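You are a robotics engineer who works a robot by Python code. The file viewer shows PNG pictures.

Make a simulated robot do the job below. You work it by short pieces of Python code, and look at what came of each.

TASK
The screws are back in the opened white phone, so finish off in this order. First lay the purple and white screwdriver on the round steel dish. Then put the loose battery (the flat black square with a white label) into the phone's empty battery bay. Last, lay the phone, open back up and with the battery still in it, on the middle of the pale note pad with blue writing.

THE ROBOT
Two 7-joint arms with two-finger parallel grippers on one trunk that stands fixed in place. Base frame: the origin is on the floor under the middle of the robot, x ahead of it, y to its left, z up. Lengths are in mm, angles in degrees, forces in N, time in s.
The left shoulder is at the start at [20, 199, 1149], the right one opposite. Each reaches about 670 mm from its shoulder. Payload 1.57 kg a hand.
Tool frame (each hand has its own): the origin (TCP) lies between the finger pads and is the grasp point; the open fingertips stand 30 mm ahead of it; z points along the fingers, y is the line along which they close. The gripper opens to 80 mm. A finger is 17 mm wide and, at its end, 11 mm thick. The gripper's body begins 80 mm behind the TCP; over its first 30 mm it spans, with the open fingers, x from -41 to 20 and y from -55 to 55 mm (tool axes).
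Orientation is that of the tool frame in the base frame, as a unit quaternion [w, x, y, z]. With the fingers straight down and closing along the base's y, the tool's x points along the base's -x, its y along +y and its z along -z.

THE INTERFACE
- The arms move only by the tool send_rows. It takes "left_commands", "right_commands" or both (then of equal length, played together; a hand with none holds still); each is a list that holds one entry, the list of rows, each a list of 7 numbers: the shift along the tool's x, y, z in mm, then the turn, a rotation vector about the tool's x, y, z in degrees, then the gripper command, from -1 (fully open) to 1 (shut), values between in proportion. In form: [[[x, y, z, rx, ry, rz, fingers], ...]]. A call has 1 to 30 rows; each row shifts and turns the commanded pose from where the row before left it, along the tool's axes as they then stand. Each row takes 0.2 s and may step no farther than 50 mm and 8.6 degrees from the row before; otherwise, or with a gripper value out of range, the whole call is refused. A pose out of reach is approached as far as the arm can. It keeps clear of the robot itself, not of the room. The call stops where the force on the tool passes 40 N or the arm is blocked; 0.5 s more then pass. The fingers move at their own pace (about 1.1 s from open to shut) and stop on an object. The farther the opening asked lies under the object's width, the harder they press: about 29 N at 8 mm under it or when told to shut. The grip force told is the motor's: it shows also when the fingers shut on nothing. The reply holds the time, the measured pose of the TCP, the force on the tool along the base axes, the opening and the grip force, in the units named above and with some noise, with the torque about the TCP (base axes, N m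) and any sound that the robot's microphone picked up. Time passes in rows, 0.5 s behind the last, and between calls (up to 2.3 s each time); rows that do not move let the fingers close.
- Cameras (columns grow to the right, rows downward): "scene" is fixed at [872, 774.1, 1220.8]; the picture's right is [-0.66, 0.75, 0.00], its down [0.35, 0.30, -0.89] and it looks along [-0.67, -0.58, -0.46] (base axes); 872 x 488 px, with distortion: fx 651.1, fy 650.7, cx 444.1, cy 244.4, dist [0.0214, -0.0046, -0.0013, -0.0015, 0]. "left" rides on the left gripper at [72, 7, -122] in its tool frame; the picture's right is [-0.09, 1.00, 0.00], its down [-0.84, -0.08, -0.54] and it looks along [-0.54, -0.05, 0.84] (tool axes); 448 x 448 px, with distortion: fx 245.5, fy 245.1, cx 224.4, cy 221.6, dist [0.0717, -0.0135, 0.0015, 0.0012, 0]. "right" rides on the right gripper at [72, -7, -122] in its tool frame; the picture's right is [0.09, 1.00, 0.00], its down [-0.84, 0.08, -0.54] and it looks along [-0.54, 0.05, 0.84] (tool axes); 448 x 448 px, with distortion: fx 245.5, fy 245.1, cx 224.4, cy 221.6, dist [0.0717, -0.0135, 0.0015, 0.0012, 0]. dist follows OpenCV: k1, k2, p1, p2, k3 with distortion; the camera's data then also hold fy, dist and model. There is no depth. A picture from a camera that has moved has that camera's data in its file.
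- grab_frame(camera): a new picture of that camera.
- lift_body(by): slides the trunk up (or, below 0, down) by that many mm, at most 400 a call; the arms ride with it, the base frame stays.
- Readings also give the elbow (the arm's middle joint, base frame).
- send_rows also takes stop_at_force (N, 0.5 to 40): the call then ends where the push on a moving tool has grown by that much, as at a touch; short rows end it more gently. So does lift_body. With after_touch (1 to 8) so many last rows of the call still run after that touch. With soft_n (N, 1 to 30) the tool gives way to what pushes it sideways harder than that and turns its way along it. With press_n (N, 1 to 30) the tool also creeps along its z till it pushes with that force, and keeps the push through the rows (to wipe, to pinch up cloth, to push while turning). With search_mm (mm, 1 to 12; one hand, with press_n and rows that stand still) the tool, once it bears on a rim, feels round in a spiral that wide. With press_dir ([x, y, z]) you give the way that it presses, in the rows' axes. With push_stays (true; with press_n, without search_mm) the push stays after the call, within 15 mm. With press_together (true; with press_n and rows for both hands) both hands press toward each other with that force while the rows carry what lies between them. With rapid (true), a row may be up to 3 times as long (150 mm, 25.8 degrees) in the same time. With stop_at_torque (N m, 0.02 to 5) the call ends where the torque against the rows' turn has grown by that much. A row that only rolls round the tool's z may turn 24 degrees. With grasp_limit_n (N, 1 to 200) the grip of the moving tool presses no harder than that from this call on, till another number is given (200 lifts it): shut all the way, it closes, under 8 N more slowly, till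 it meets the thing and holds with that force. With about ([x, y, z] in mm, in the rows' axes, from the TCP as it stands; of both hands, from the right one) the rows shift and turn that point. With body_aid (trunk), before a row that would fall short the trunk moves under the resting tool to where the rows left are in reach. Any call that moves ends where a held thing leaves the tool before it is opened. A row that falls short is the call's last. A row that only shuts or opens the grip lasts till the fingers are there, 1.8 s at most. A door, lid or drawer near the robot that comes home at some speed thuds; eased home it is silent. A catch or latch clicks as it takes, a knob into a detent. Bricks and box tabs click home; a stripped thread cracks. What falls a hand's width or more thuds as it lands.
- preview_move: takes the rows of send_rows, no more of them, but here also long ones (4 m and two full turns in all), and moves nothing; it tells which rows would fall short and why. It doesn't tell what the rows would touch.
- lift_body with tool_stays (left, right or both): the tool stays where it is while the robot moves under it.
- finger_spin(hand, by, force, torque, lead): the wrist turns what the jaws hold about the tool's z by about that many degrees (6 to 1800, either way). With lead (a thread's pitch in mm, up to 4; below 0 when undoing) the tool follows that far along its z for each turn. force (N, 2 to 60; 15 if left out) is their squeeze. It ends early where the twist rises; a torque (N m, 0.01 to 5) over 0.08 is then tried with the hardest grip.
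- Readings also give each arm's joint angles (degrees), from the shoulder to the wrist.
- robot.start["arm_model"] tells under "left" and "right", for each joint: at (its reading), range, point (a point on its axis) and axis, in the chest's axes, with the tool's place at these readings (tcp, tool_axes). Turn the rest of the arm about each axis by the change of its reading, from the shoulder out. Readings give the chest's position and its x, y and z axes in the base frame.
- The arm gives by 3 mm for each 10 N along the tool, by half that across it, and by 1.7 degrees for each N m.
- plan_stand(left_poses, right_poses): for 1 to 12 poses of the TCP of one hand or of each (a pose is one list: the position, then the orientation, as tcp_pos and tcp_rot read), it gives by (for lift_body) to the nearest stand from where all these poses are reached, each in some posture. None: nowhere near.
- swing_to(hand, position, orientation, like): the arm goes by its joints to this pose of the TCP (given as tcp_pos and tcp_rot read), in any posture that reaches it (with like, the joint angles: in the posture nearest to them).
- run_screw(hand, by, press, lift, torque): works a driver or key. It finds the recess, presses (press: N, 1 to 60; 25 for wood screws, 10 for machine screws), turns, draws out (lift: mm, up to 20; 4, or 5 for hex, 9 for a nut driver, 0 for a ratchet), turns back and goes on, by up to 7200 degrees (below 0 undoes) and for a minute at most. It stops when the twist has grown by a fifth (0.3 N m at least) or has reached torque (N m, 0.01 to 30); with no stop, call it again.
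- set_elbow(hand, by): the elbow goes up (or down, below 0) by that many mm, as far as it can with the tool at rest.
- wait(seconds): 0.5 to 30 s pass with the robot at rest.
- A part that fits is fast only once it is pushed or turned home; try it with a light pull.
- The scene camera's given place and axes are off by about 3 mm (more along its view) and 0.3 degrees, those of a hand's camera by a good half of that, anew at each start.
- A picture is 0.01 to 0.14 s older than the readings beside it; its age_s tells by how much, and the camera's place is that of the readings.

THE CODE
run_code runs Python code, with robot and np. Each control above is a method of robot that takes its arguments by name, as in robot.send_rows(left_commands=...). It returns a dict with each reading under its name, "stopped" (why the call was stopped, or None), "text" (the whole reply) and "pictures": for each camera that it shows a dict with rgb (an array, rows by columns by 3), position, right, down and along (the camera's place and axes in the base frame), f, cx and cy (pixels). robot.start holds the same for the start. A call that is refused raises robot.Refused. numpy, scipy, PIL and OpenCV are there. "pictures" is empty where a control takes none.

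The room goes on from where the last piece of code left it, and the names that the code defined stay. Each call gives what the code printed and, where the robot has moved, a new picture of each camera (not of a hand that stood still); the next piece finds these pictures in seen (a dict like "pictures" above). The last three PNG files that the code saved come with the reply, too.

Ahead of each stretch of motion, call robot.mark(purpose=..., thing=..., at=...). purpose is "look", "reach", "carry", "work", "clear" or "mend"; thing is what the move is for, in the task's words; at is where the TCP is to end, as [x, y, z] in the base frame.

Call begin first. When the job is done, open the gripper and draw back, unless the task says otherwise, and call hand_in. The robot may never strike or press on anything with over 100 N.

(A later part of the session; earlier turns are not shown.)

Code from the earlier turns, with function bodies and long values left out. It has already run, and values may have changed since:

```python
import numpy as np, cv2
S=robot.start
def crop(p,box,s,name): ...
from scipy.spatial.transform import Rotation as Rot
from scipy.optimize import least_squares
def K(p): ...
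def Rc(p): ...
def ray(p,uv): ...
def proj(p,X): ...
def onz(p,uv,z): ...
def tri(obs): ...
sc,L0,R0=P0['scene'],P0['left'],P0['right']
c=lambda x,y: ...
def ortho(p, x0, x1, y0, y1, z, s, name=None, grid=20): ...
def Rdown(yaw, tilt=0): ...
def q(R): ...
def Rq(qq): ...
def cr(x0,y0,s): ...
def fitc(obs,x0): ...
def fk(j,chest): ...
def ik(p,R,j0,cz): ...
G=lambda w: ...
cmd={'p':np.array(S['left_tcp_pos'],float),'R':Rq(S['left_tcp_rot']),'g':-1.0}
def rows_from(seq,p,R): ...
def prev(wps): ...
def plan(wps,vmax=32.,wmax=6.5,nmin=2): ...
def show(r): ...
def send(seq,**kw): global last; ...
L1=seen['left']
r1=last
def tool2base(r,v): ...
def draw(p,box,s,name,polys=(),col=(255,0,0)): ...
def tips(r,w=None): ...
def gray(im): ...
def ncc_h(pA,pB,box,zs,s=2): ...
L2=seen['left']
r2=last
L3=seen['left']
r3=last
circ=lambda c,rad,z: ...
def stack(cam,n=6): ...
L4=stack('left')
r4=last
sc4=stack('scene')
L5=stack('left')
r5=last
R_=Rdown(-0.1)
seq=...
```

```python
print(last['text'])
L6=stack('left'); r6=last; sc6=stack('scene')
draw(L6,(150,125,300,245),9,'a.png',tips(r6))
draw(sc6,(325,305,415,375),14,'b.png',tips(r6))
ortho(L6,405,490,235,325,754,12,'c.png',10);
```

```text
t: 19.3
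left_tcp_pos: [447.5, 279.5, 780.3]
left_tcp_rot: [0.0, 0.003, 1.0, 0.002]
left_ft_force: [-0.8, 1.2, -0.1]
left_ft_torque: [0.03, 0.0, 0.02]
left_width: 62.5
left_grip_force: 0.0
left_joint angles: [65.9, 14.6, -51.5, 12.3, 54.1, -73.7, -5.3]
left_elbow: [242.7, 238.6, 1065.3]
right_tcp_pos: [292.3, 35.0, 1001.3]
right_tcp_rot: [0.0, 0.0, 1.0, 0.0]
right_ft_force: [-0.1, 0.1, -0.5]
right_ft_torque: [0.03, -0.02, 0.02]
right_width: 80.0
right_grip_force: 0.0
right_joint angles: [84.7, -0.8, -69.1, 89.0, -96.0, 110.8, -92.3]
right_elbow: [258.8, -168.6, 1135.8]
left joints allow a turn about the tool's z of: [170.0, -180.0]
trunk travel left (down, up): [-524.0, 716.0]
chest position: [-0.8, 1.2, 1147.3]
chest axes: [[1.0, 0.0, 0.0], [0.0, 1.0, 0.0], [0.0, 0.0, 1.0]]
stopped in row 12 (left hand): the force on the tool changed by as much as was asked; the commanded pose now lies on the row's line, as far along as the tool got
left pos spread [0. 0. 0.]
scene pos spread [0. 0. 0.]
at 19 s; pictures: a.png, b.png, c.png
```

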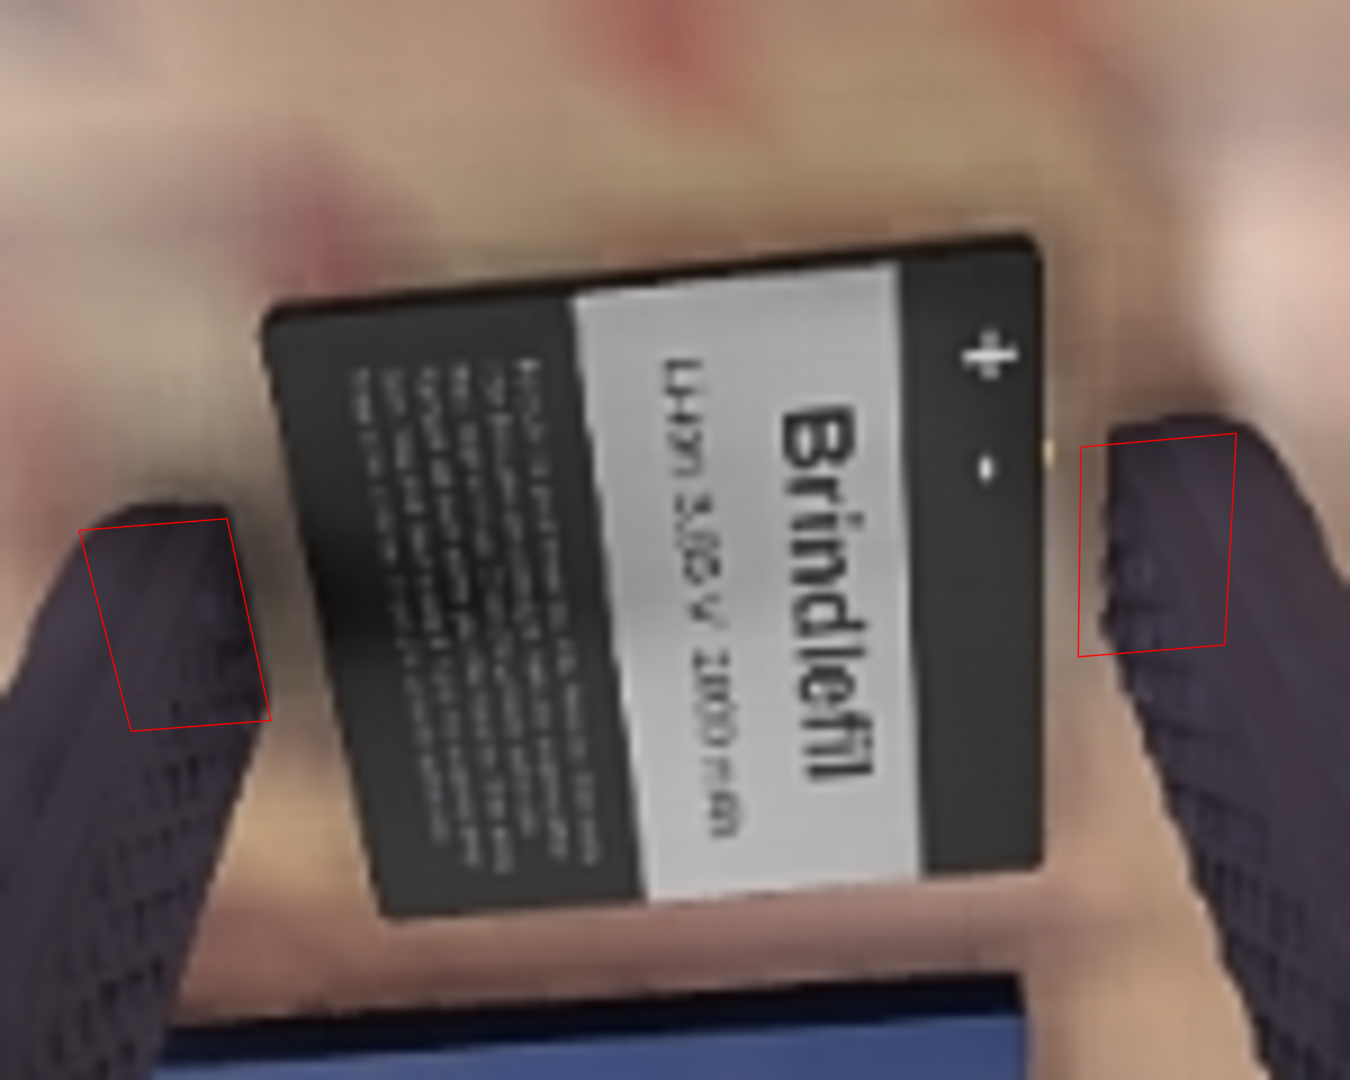

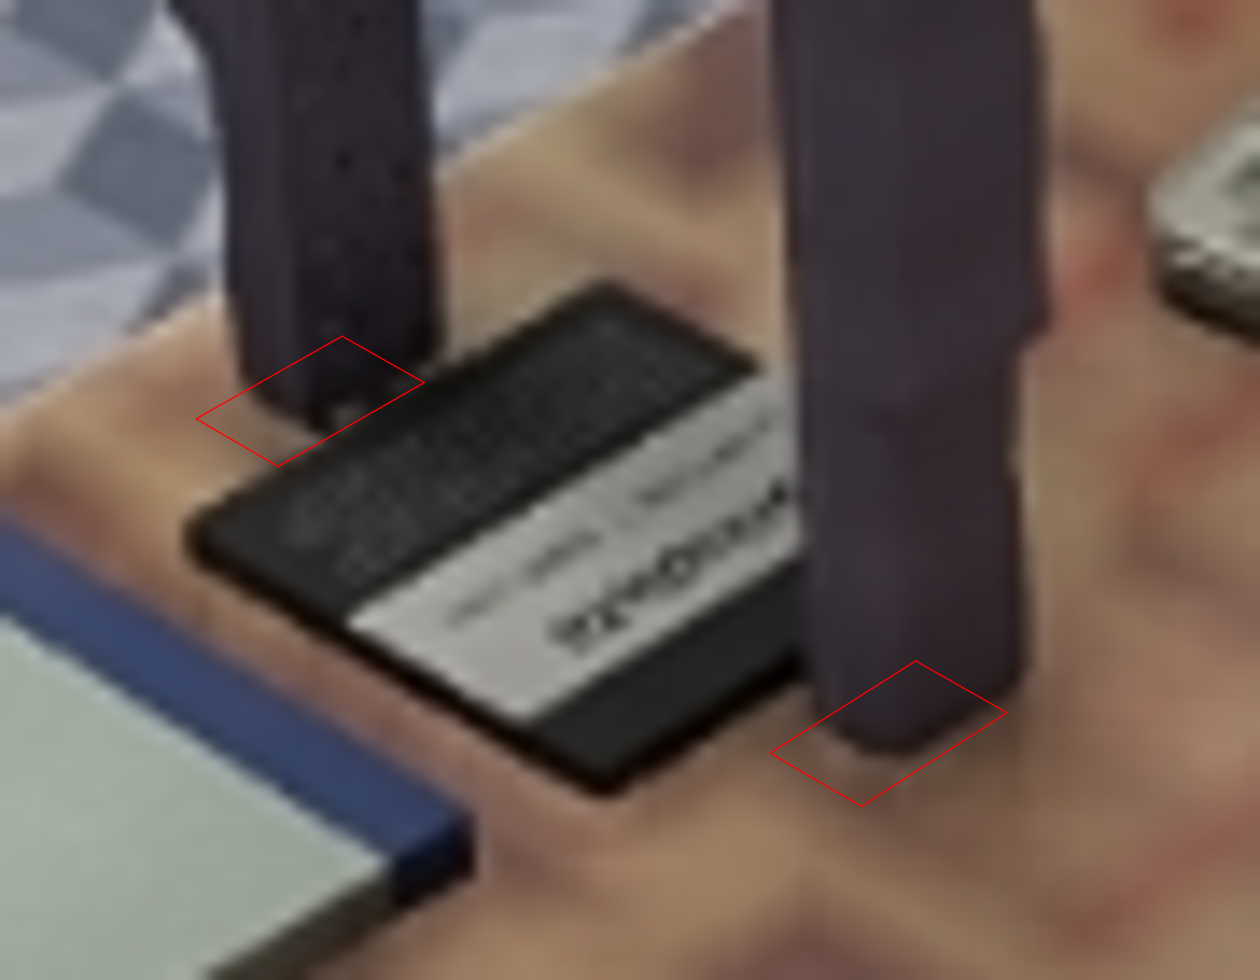

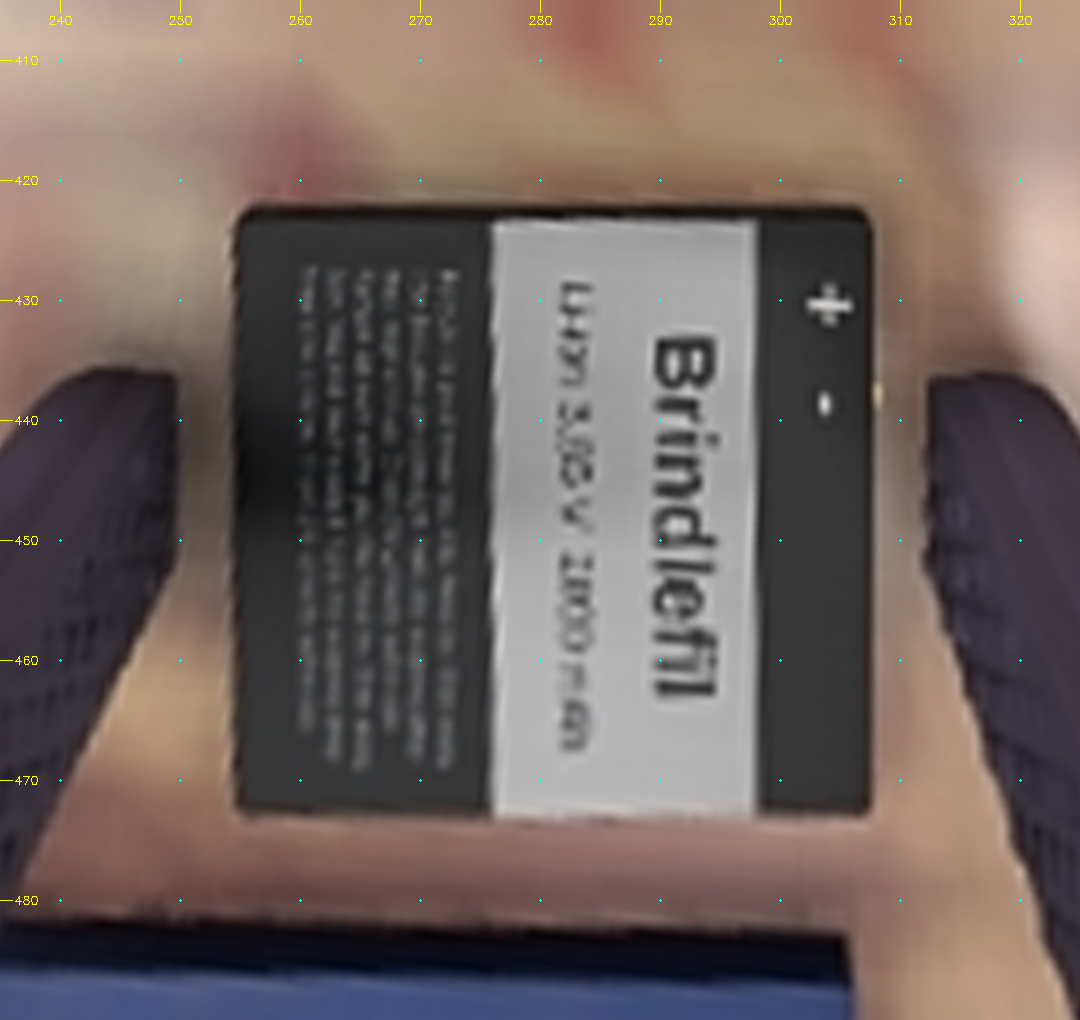

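```python
np.set_printoptions(precision=2,suppress=True)
for nm,p,r in [('0',L0,S),('1',L1,r1),('2',L2,r2),('3',L3,r3),('4',L4,r4),('5',L5,r5),('6',L6,r6)]:
    R=Rq(r['left_tcp_rot']); c=R.inv().apply(p['position']-np.array(r['left_tcp_pos']))
    rr=(R.inv()*Rot.from_matrix(Rc(p))).as_euler('ZYX',degrees=True)
    pf,Rf,_=fk(np.array(r['left_joint angles']),np.array(r['chest position']))
    print(nm,c,rr,'fk-read',pf-r['left_tcp_pos'],(Rf*R.inv()).as_rotvec(degrees=True))
```

```text
0 [  72.8    6.7 -122.1] [ 95.32  -0.01 -32.87] fk-read [-0.51  1.12  0.86] [ 0.06 -0.06 -0.04]
1 [  72.85    6.15 -122.15] [ 95.28  -0.06 -33.  ] fk-read [ 1.26 -0.14  0.06] [-0.1  -0.16  0.01]
2 [  73.68    6.21 -121.31] [ 95.36  -0.03 -32.93] fk-read [-1.07  0.52 -1.11] [ 0.01 -0.05  0.  ]
3 [  74.13    8.09 -121.52] [ 95.39   0.03 -32.81] fk-read [ 0.25  0.42 -0.6 ] [-0.11  0.04 -0.13]
4 [  73.7     6.15 -122.25] [ 95.13   0.   -32.8 ] fk-read [ 1.05  0.6  -0.85] [0.05 0.09 0.12]
5 [  71.1     5.51 -122.53] [ 95.39   0.01 -32.82] fk-read [ 1.78  0.19 -0.36] [ 0.04  0.05 -0.14]
6 [  71.75    7.85 -121.27] [ 95.15  -0.13 -32.84] fk-read [-1.21  1.1  -1.77] [-0.1   0.1   0.09]
at 19 s; pictures: none, as the robot has not moved
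```

```python
cmd['R']=R_; cmd['p']=np.array([449.5,279.4,779.5])
r=send([(cmd['p']+[0,0,1.4],R_,G(60))])
L7=stack('left'); r7=last
# camera pose by direct alignment to a reference picture on known planes
def mk(p,pos,Rm):
    o=dict(p); o['position']=np.array(pos,float); o['right'],o['down'],o['along']=Rm[:,0],Rm[:,1],Rm[:,2]; return o
from scipy.ndimage import map_coordinates, gaussian_filter
def prep(p,s=0.8):
    g=np.asarray(p['rgb'],float).mean(2); return gaussian_filter(g,s)-gaussian_filter(g,5)
def samp(g,uv): return map_coordinates(g,[uv[:,1],uv[:,0]],order=3,mode='nearest')
def grid(x0,x1,y0,y1,z,st=0.7):
    X,Y=np.meshgrid(np.arange(x0,x1,st),np.arange(y0,y1,st)); return np.c_[X.ravel(),Y.ravel(),np.full(X.size,z)]
def align(ref,p,X,init=None,rot=True):
    gr=samp(prep(ref),proj(ref,X)); g=prep(p); base=init or p; R0_=Rc(base)
    def cam(v): return mk(p,base['position']+v[:3],Rot.from_rotvec(v[3:6]/150*rot).as_matrix()@R0_)
    def f(v): return np.r_[samp(g,proj(cam(v),X))*(1+v[6])-gr,v[3:6]*1e-2]
    s=least_squares(f,np.zeros(7),loss='soft_l1',f_scale=4,diff_step=None,x_scale=1.)
    return cam(s.x),s.x,np.std(s.fun),np.std(gr)
X=np.r_[grid(421,476,256,306,754),grid(484,530,255,305,756),grid(362,384,290,370,759)]
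c7,v,e,e0=align(L6,L7,X,init=L6); print('motion',v,e,e0)
print('cam reading diff',L7['position']-L6['position'])
```

```text
t 20.3 stop None pos [447.9, 278.1, 782.9] yaw/pitch/roll [-0.23, 0.0, 0.23] cmd [449.5, 279.4, 780.9] F [0.4, -0.5, -0.4] T [0.01, -0.03, -0.01] w 59.4 gf 0.1
  joints [64.4, 17.6, -54.1, 19.7, 56.1, -75.8, -1.5] elbow [238.4, 251.6, 1062.8] chest [0.3, 0.4, 1147.5]
left pos spread [0. 0. 0.]
motion [ 0.49 -1.29  1.36  0.26 -0.15  0.2  -0.01] 3.447800833820151 19.11650902907487
cam reading diff [ 0.3 -2.2  2.1]
at 20 s; pictures: scene, left
```

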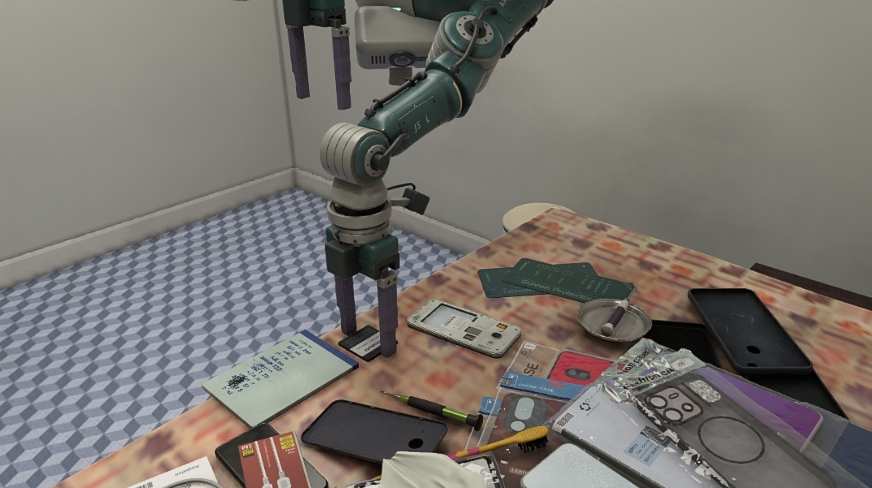

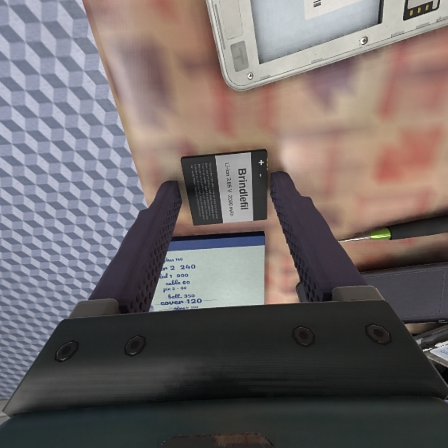

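```python
r=send([(cmd['p'],R_,G(40))],grasp_limit_n=15)
L8=stack('left'); r8=last
X=np.r_[grid(484,530,255,305,756),grid(362,384,290,370,759),grid(390,415,260,370,750)]
c8,v,e,e0=align(L6,L8,X,init=c7); print('motion',v,e,e0, c8['position']-L6['position'])
draw(L8,(150,125,300,245),9,'a.png')
ortho(c8,405,490,235,325,754,12,'c.png',10);
```

```text
t 21.2 stop None pos [447.8, 278.2, 782.8] yaw/pitch/roll [-0.23, 0.0, 0.23] cmd [449.5, 279.4, 780.9] F [0.4, -0.5, -0.2] T [0.0, 0.02, 0.0] w 52.9 gf 14.3
  joints [64.4, 17.6, -54.1, 19.7, 56.1, -75.8, -1.5] elbow [238.4, 251.6, 1062.8] chest [0.3, 0.4, 1147.5]
left pos spread [0. 0. 0.]
motion [-0.04  0.16 -0.05 -0.03  0.14  0.07 -0.  ] 1.6307480824011535 12.353554820105833 [ 0.45 -1.13  1.32]
at 21 s; pictures: scene, left, a.png, c.png
```

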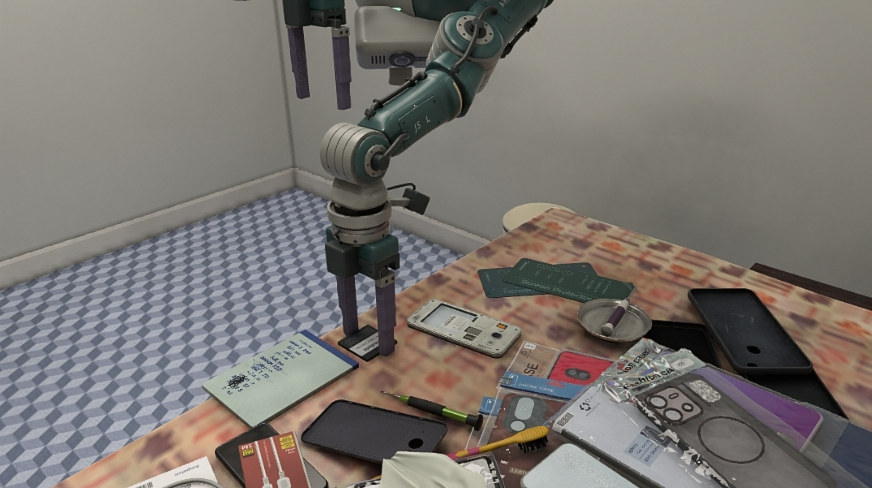

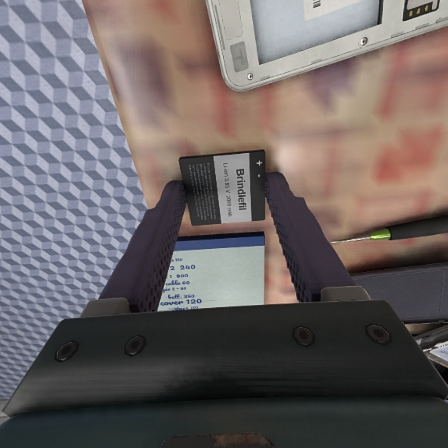

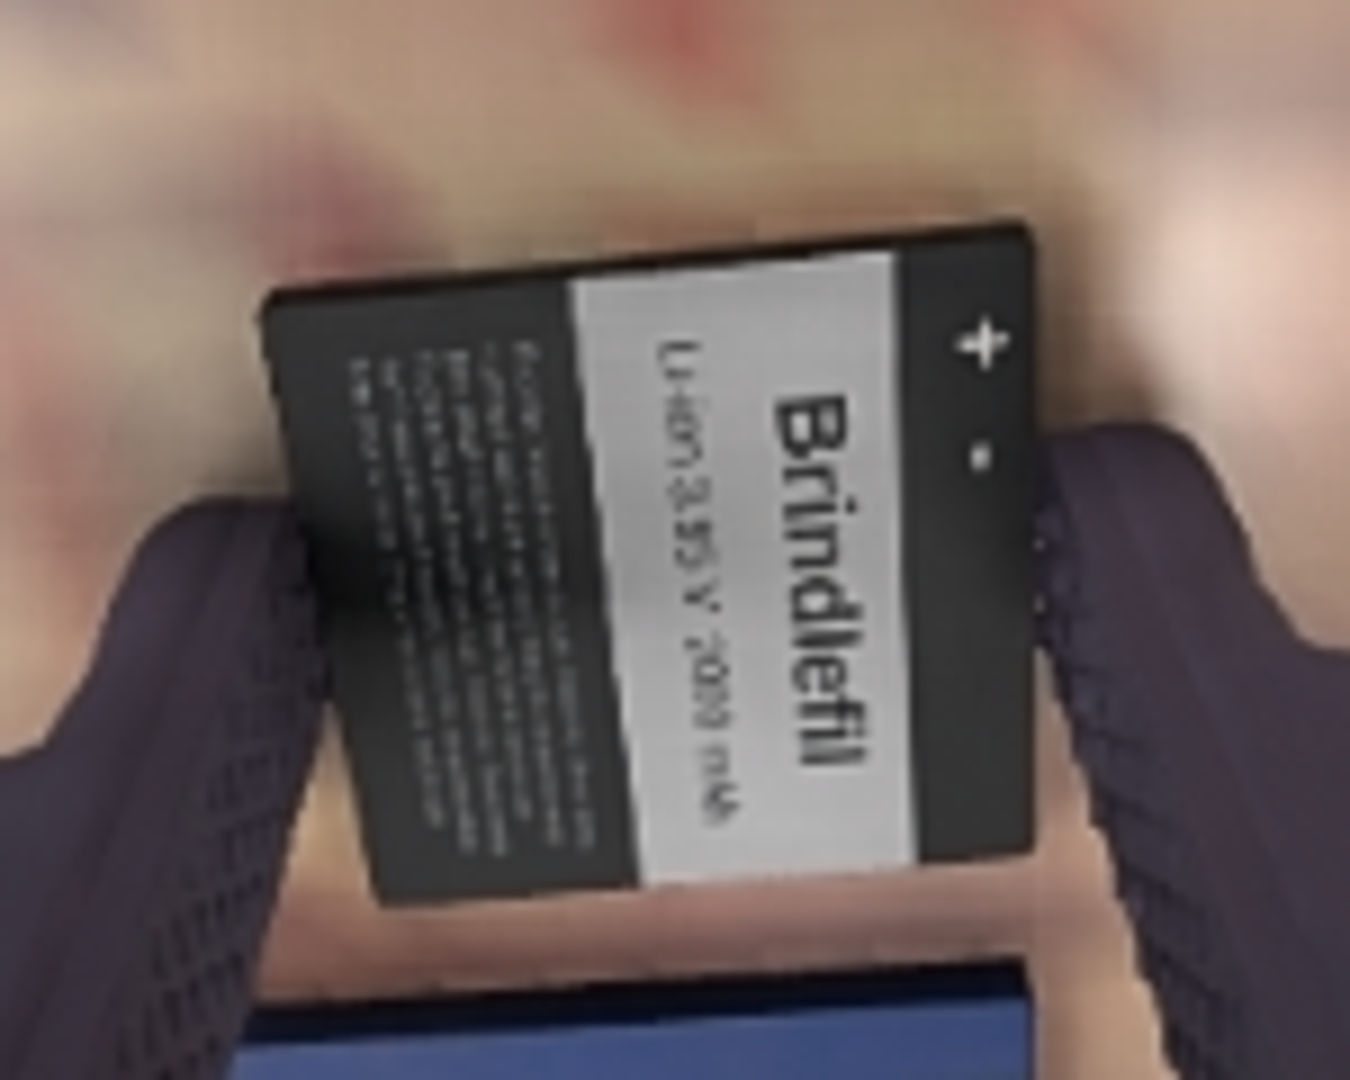

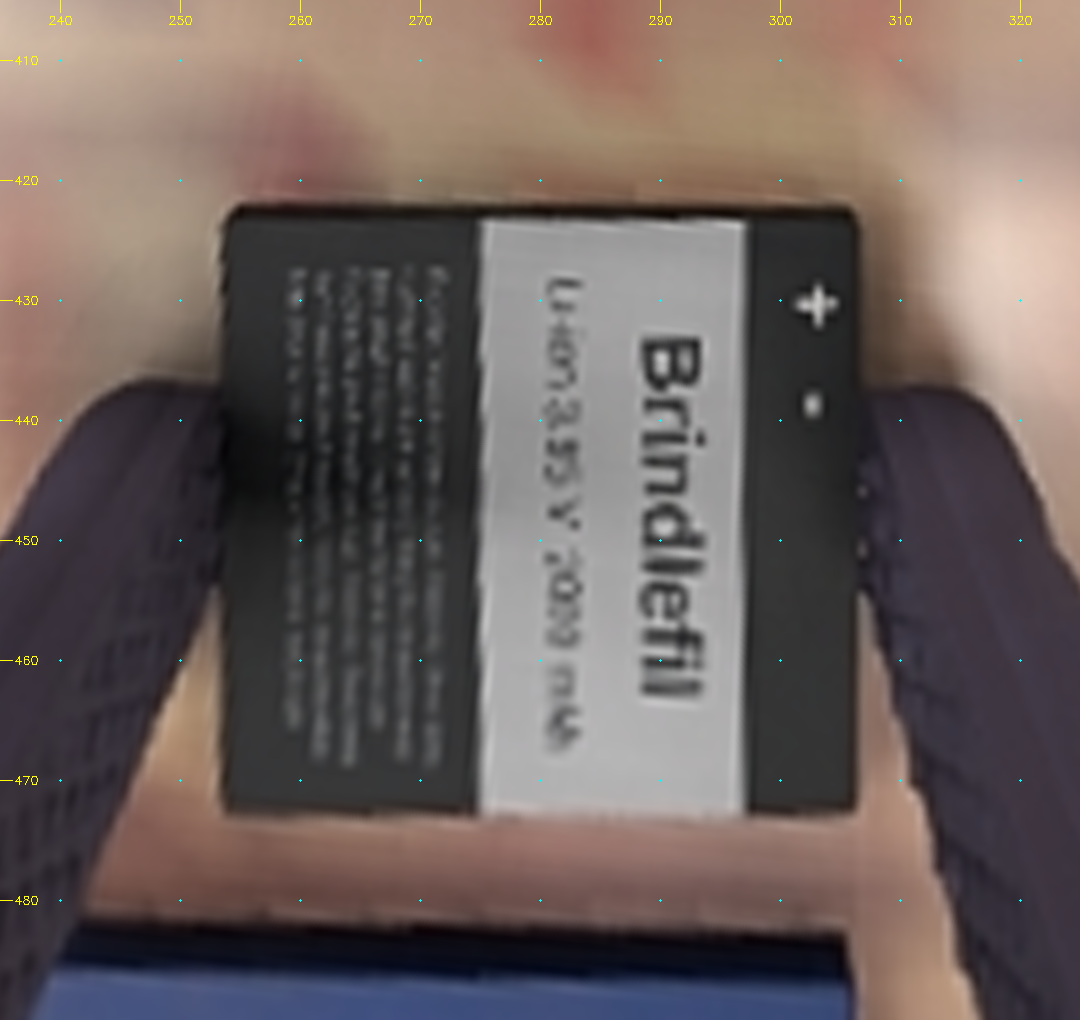

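```python
robot.mark(purpose='carry',thing='battery',at=[348,326,787])
r=send(plan([([448,280,796],Rdown(0),40),([420,293,810],Rdown(2.5),40),([360,321,808],Rdown(9),40),([348.4,325.9,794],Rdown(9.5),40)],vmax=22))
L9=stack('left'); r9=last; sc9=stack('scene')
draw(L9,(140,110,380,250),6,'a.png')
ortho(L9,295,400,265,425,759,8,'c.png',10);
draw(sc9,(395,270,535,370),10,'b.png')
```

```text
t 23.7 stop stopped in row 8 (left hand): the held thing left the tool; the commanded pose is now the measured one pos [346.1, 325.9, 793.4] yaw/pitch/roll [9.52, -0.13, 0.22] cmd [346.1, 325.9, 793.4] F [-0.4, 0.1, -0.2] T [-0.03, -0.02, 0.01] w 40.2 gf 0.0
  joints [37.9, 53.2, -45.8, 84.0, 61.7, -85.7, 29.8] elbow [131.4, 379.9, 1033.1] chest [0.3, 0.4, 1147.5]
left pos spread [0. 0. 0.]
scene pos spread [0. 0. 0.]
at 24 s; pictures: scene, left, a.png, c.png, b.png
```

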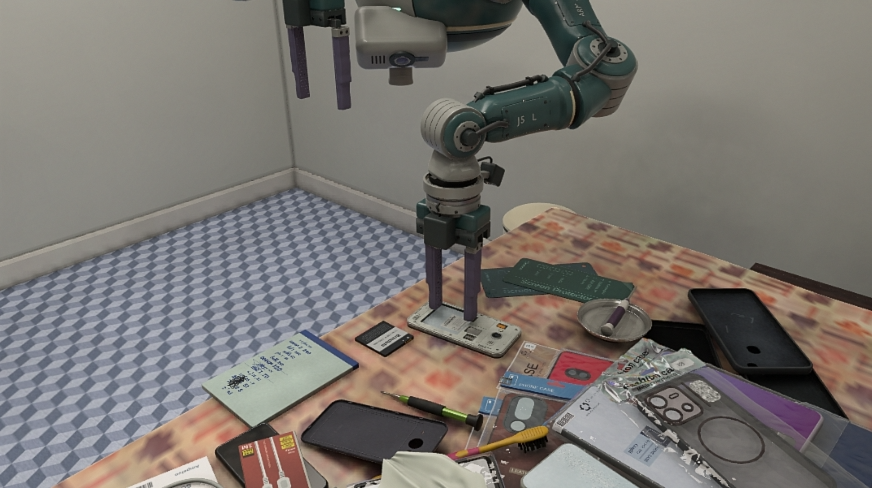

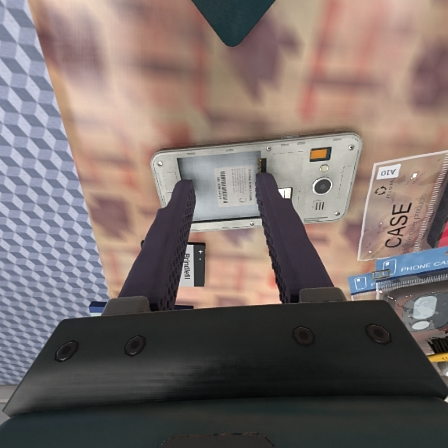

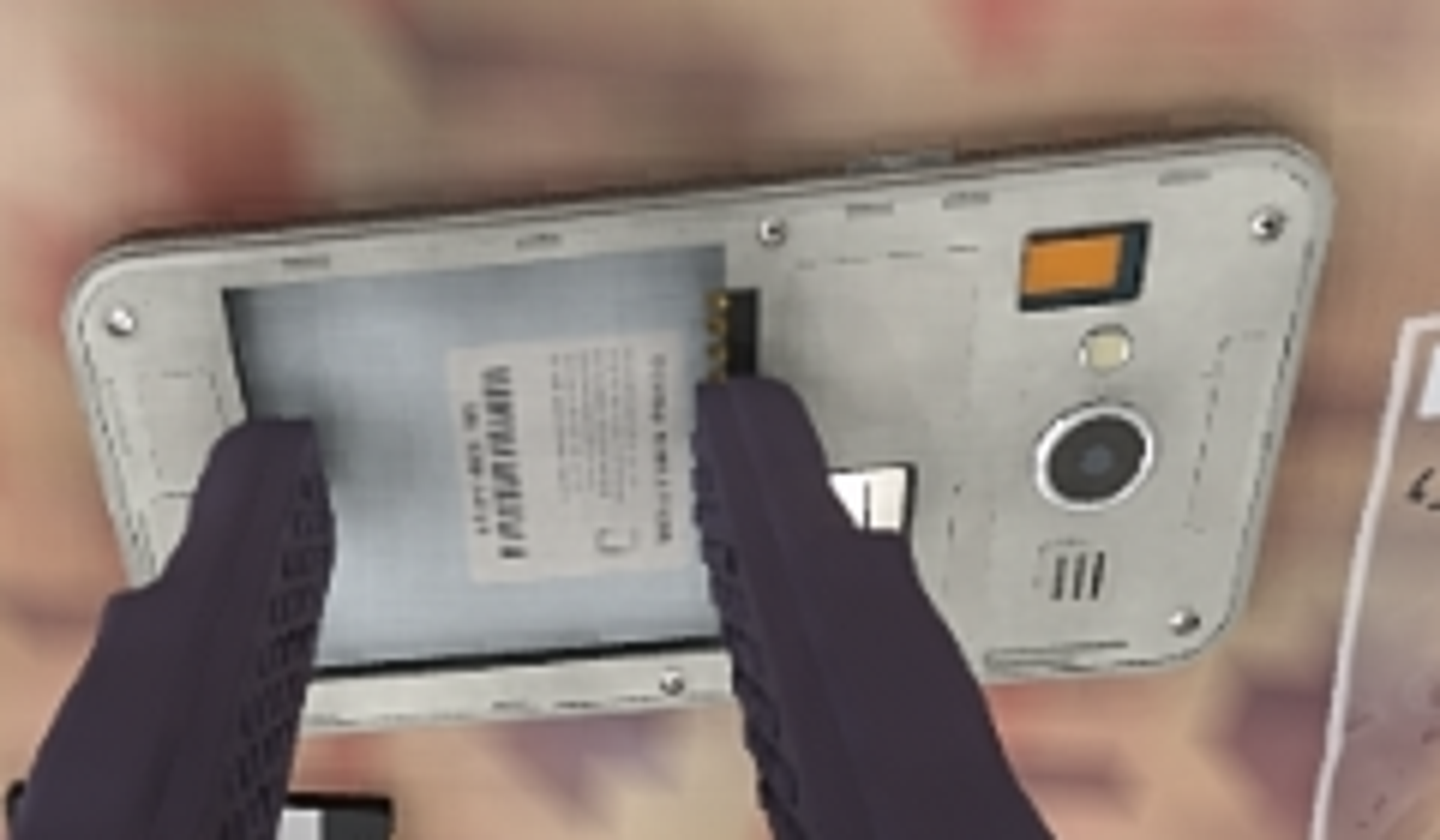

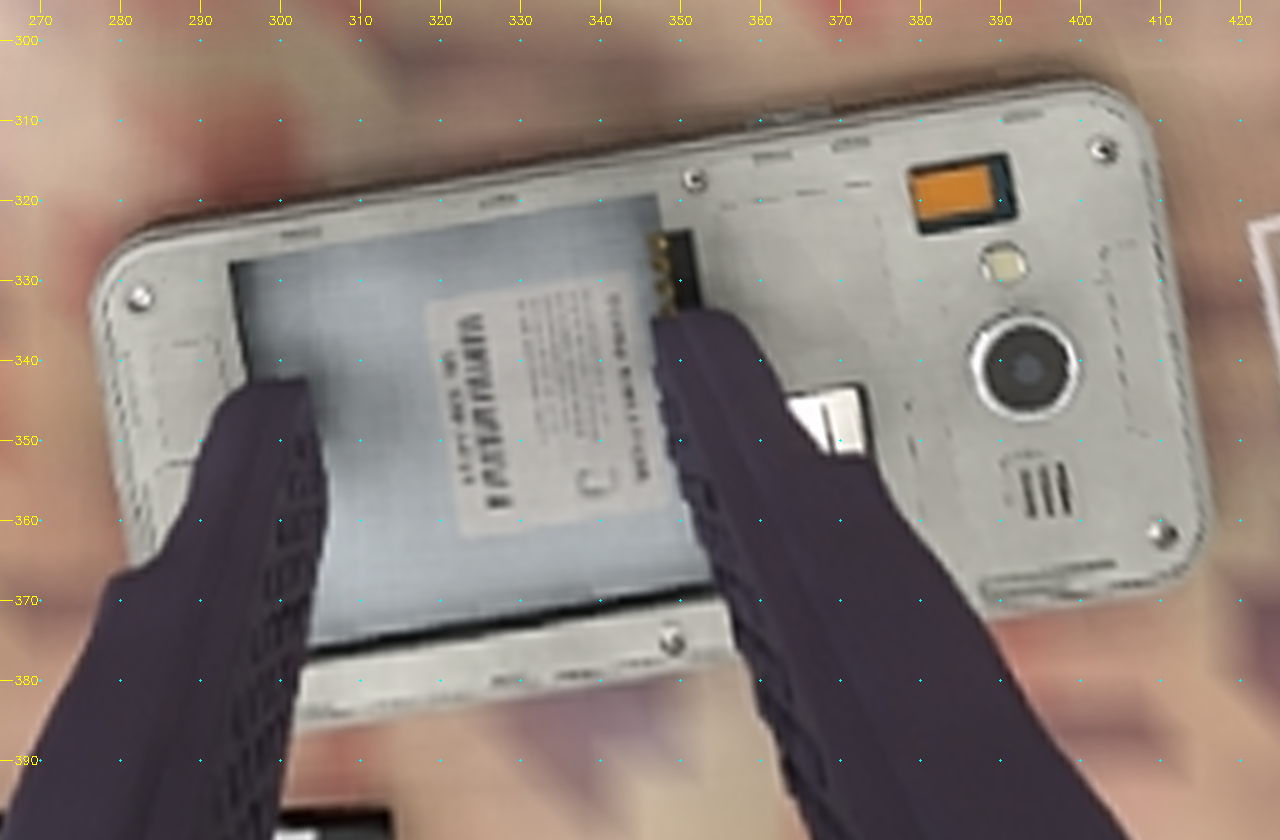

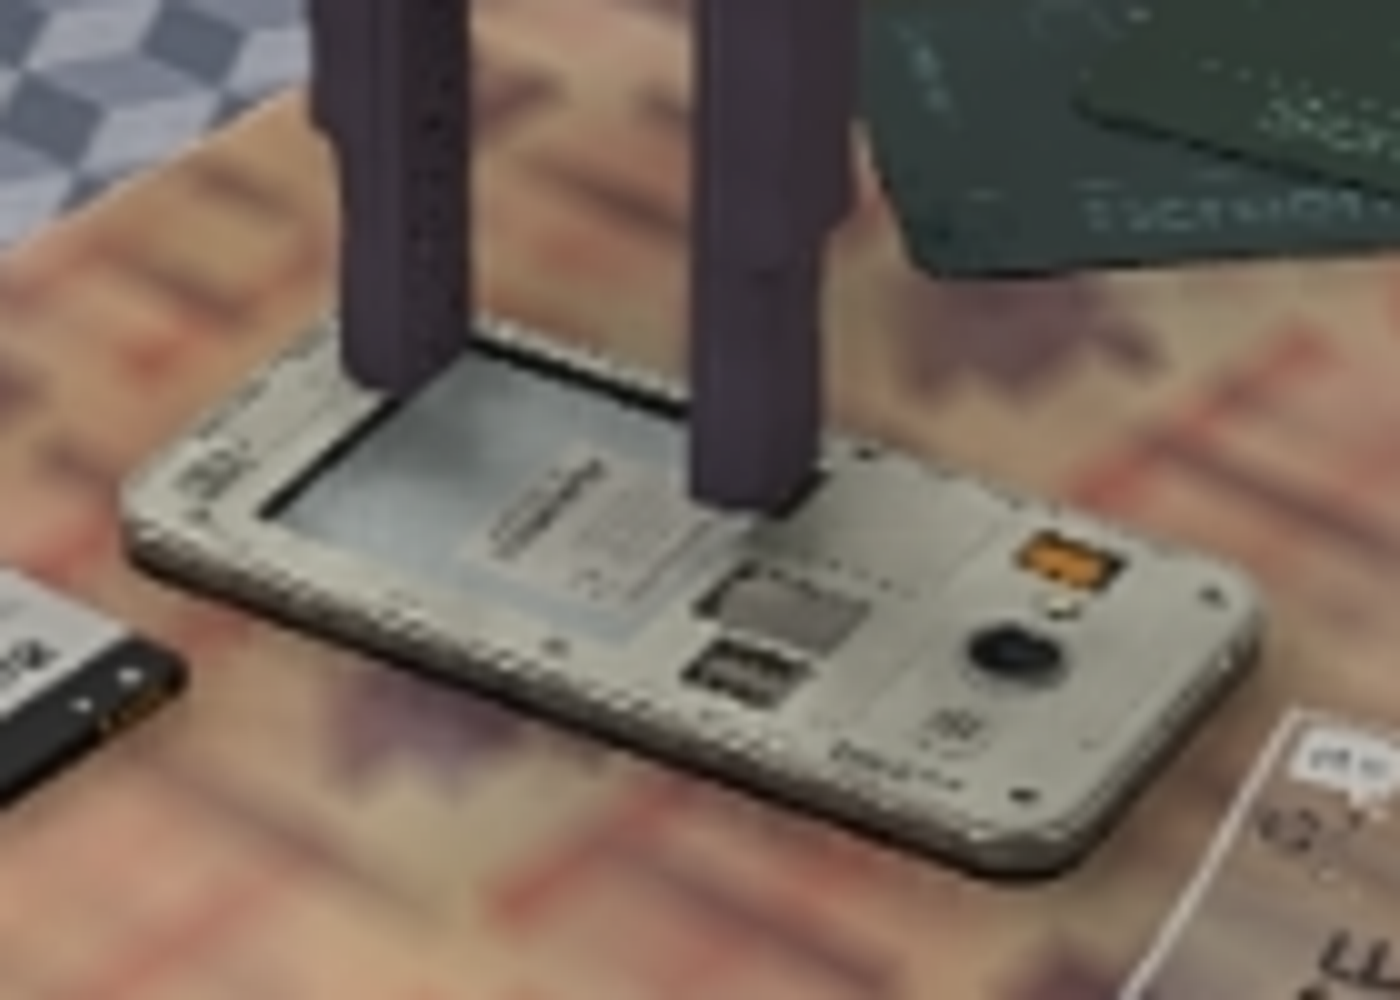

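```python
print(r9['text'])
ortho(sc9,380,500,230,350,754,8,'a.png',10)
ortho(L9,380,500,230,350,754,8,'b.png',10)
draw(sc9,(345,310,425,365),16,'c.png')
```

```text
t: 23.7
left_tcp_pos: [346.1, 325.9, 793.4]
left_tcp_rot: [0.001, -0.083, 0.997, 0.002]
left_ft_force: [-0.4, 0.1, -0.2]
left_ft_torque: [-0.03, -0.02, 0.01]
left_width: 40.2
left_grip_force: 0.0
left_joint angles: [37.9, 53.2, -45.8, 84.0, 61.7, -85.7, 29.8]
left_elbow: [131.4, 379.9, 1033.1]
right_tcp_pos: [292.3, 35.0, 1001.3]
right_tcp_rot: [0.0, 0.0, 1.0, 0.0]
right_ft_force: [-0.2, -0.7, -0.5]
right_ft_torque: [0.0, 0.0, 0.02]
right_width: 80.0
right_grip_force: 0.0
right_joint angles: [84.9, -0.8, -69.0, 88.9, -95.9, 110.9, -92.3]
right_elbow: [257.2, -170.5, 1137.3]
left joints allow a turn about the tool's z of: [200.0, -220.0]
trunk travel left (down, up): [-522.0, 718.0]
chest position: [0.3, 0.4, 1147.5]
chest axes: [[1.0, 0.0, 0.0], [0.0, 1.0, 0.0], [0.0, 0.0, 1.0]]
stopped in row 8 (left hand): the held thing left the tool; the commanded pose is now the measured one
at 24 s; pictures: a.png, b.png, c.png
```

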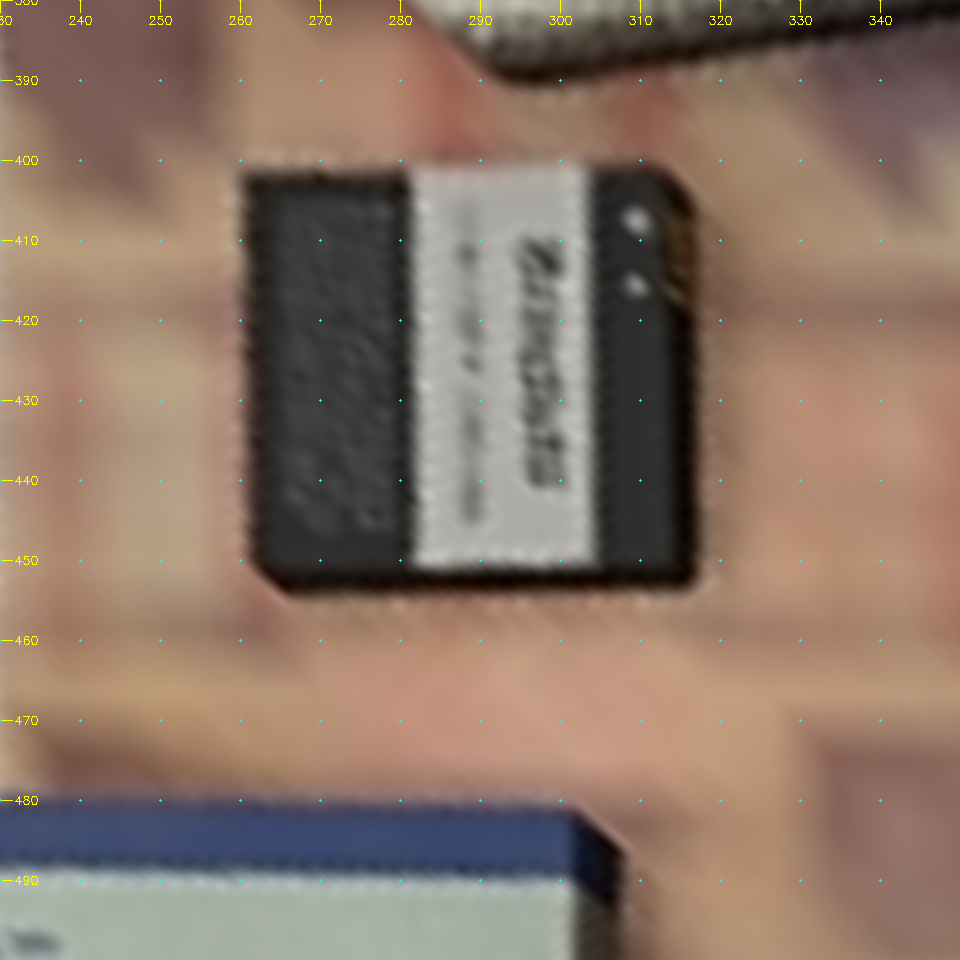

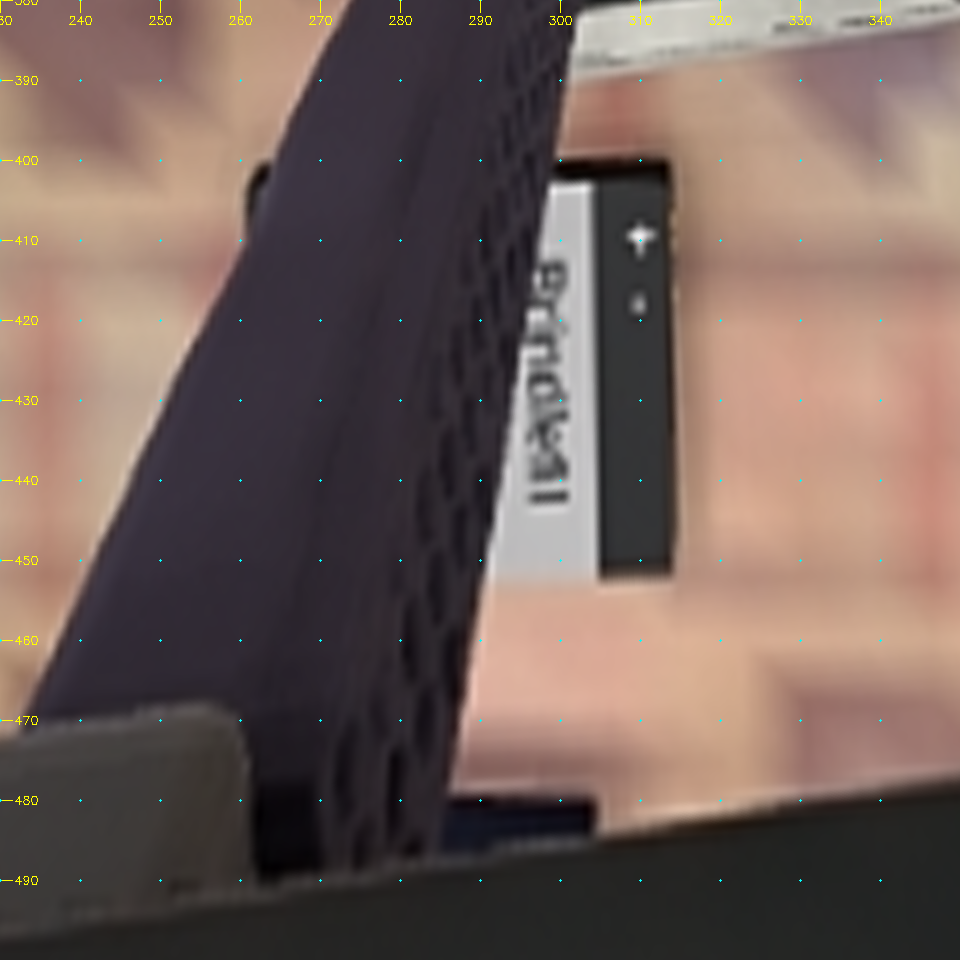

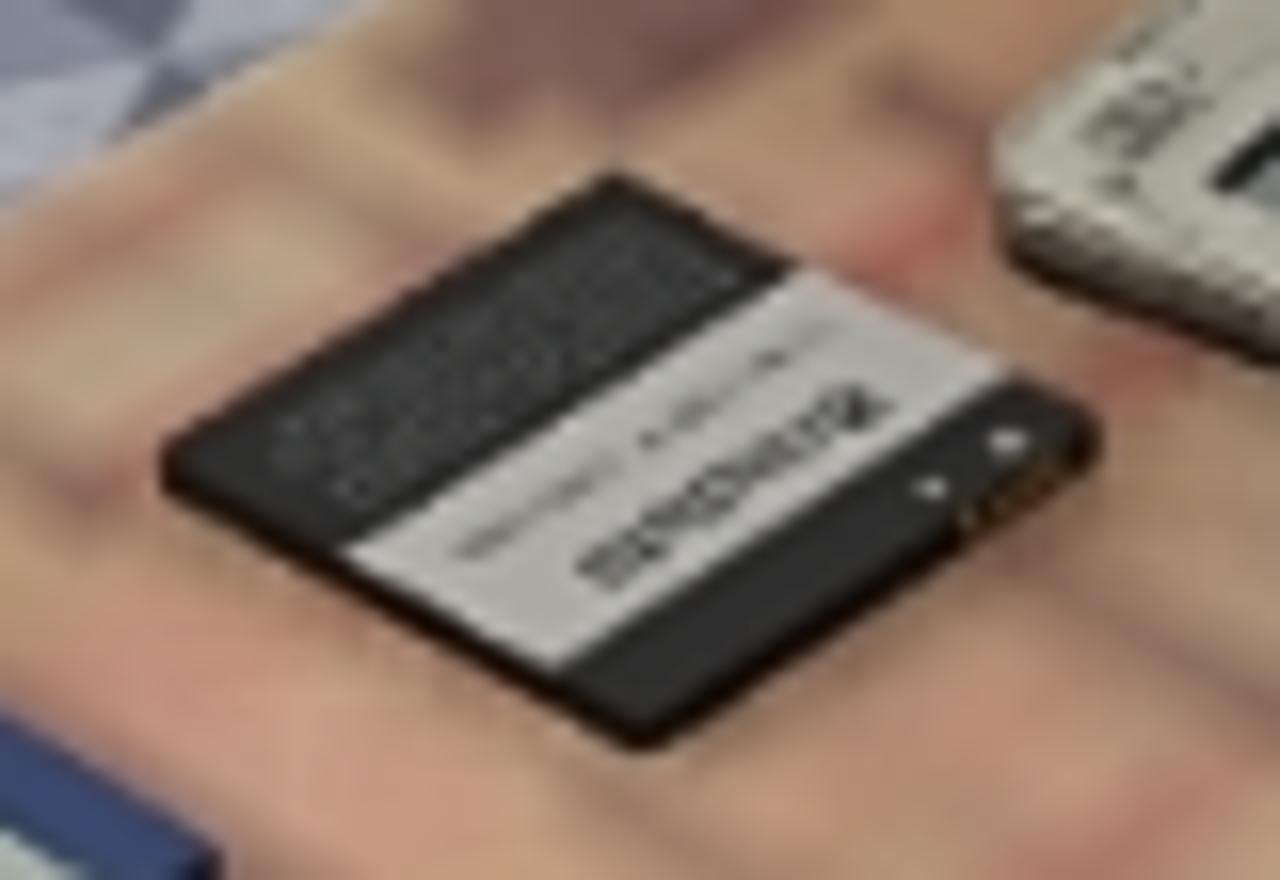

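```python
robot.mark(purpose='mend',thing='battery',at=[427,287.5,780])
r=send(plan([([356,321,803],Rdown(8.5),52),([412,294,803],Rdown(2),64),([427.5,287.3,791],Rdown(1),64)],vmax=25))
L10=stack('left'); r10=last
ortho(L10,385,470,243,333,753.5,12,'c.png',10);
draw(L10,(150,125,300,245),9,'a.png')
```

```text
t 25.4 stop None pos [427.8, 287.4, 792.4] yaw/pitch/roll [1.03, 0.0, -0.23] cmd [427.5, 287.3, 791.0] F [0.5, 0.3, -0.2] T [0.0, 0.04, 0.06] w 63.3 gf 0.1
  joints [55.9, 30.1, -51.0, 47.7, 55.8, -84.1, 10.3] elbow [206.6, 302.8, 1038.1] chest [0.3, 0.4, 1147.5]
left pos spread [0. 0. 0.]
at 25 s; pictures: scene, left, c.png, a.png
```

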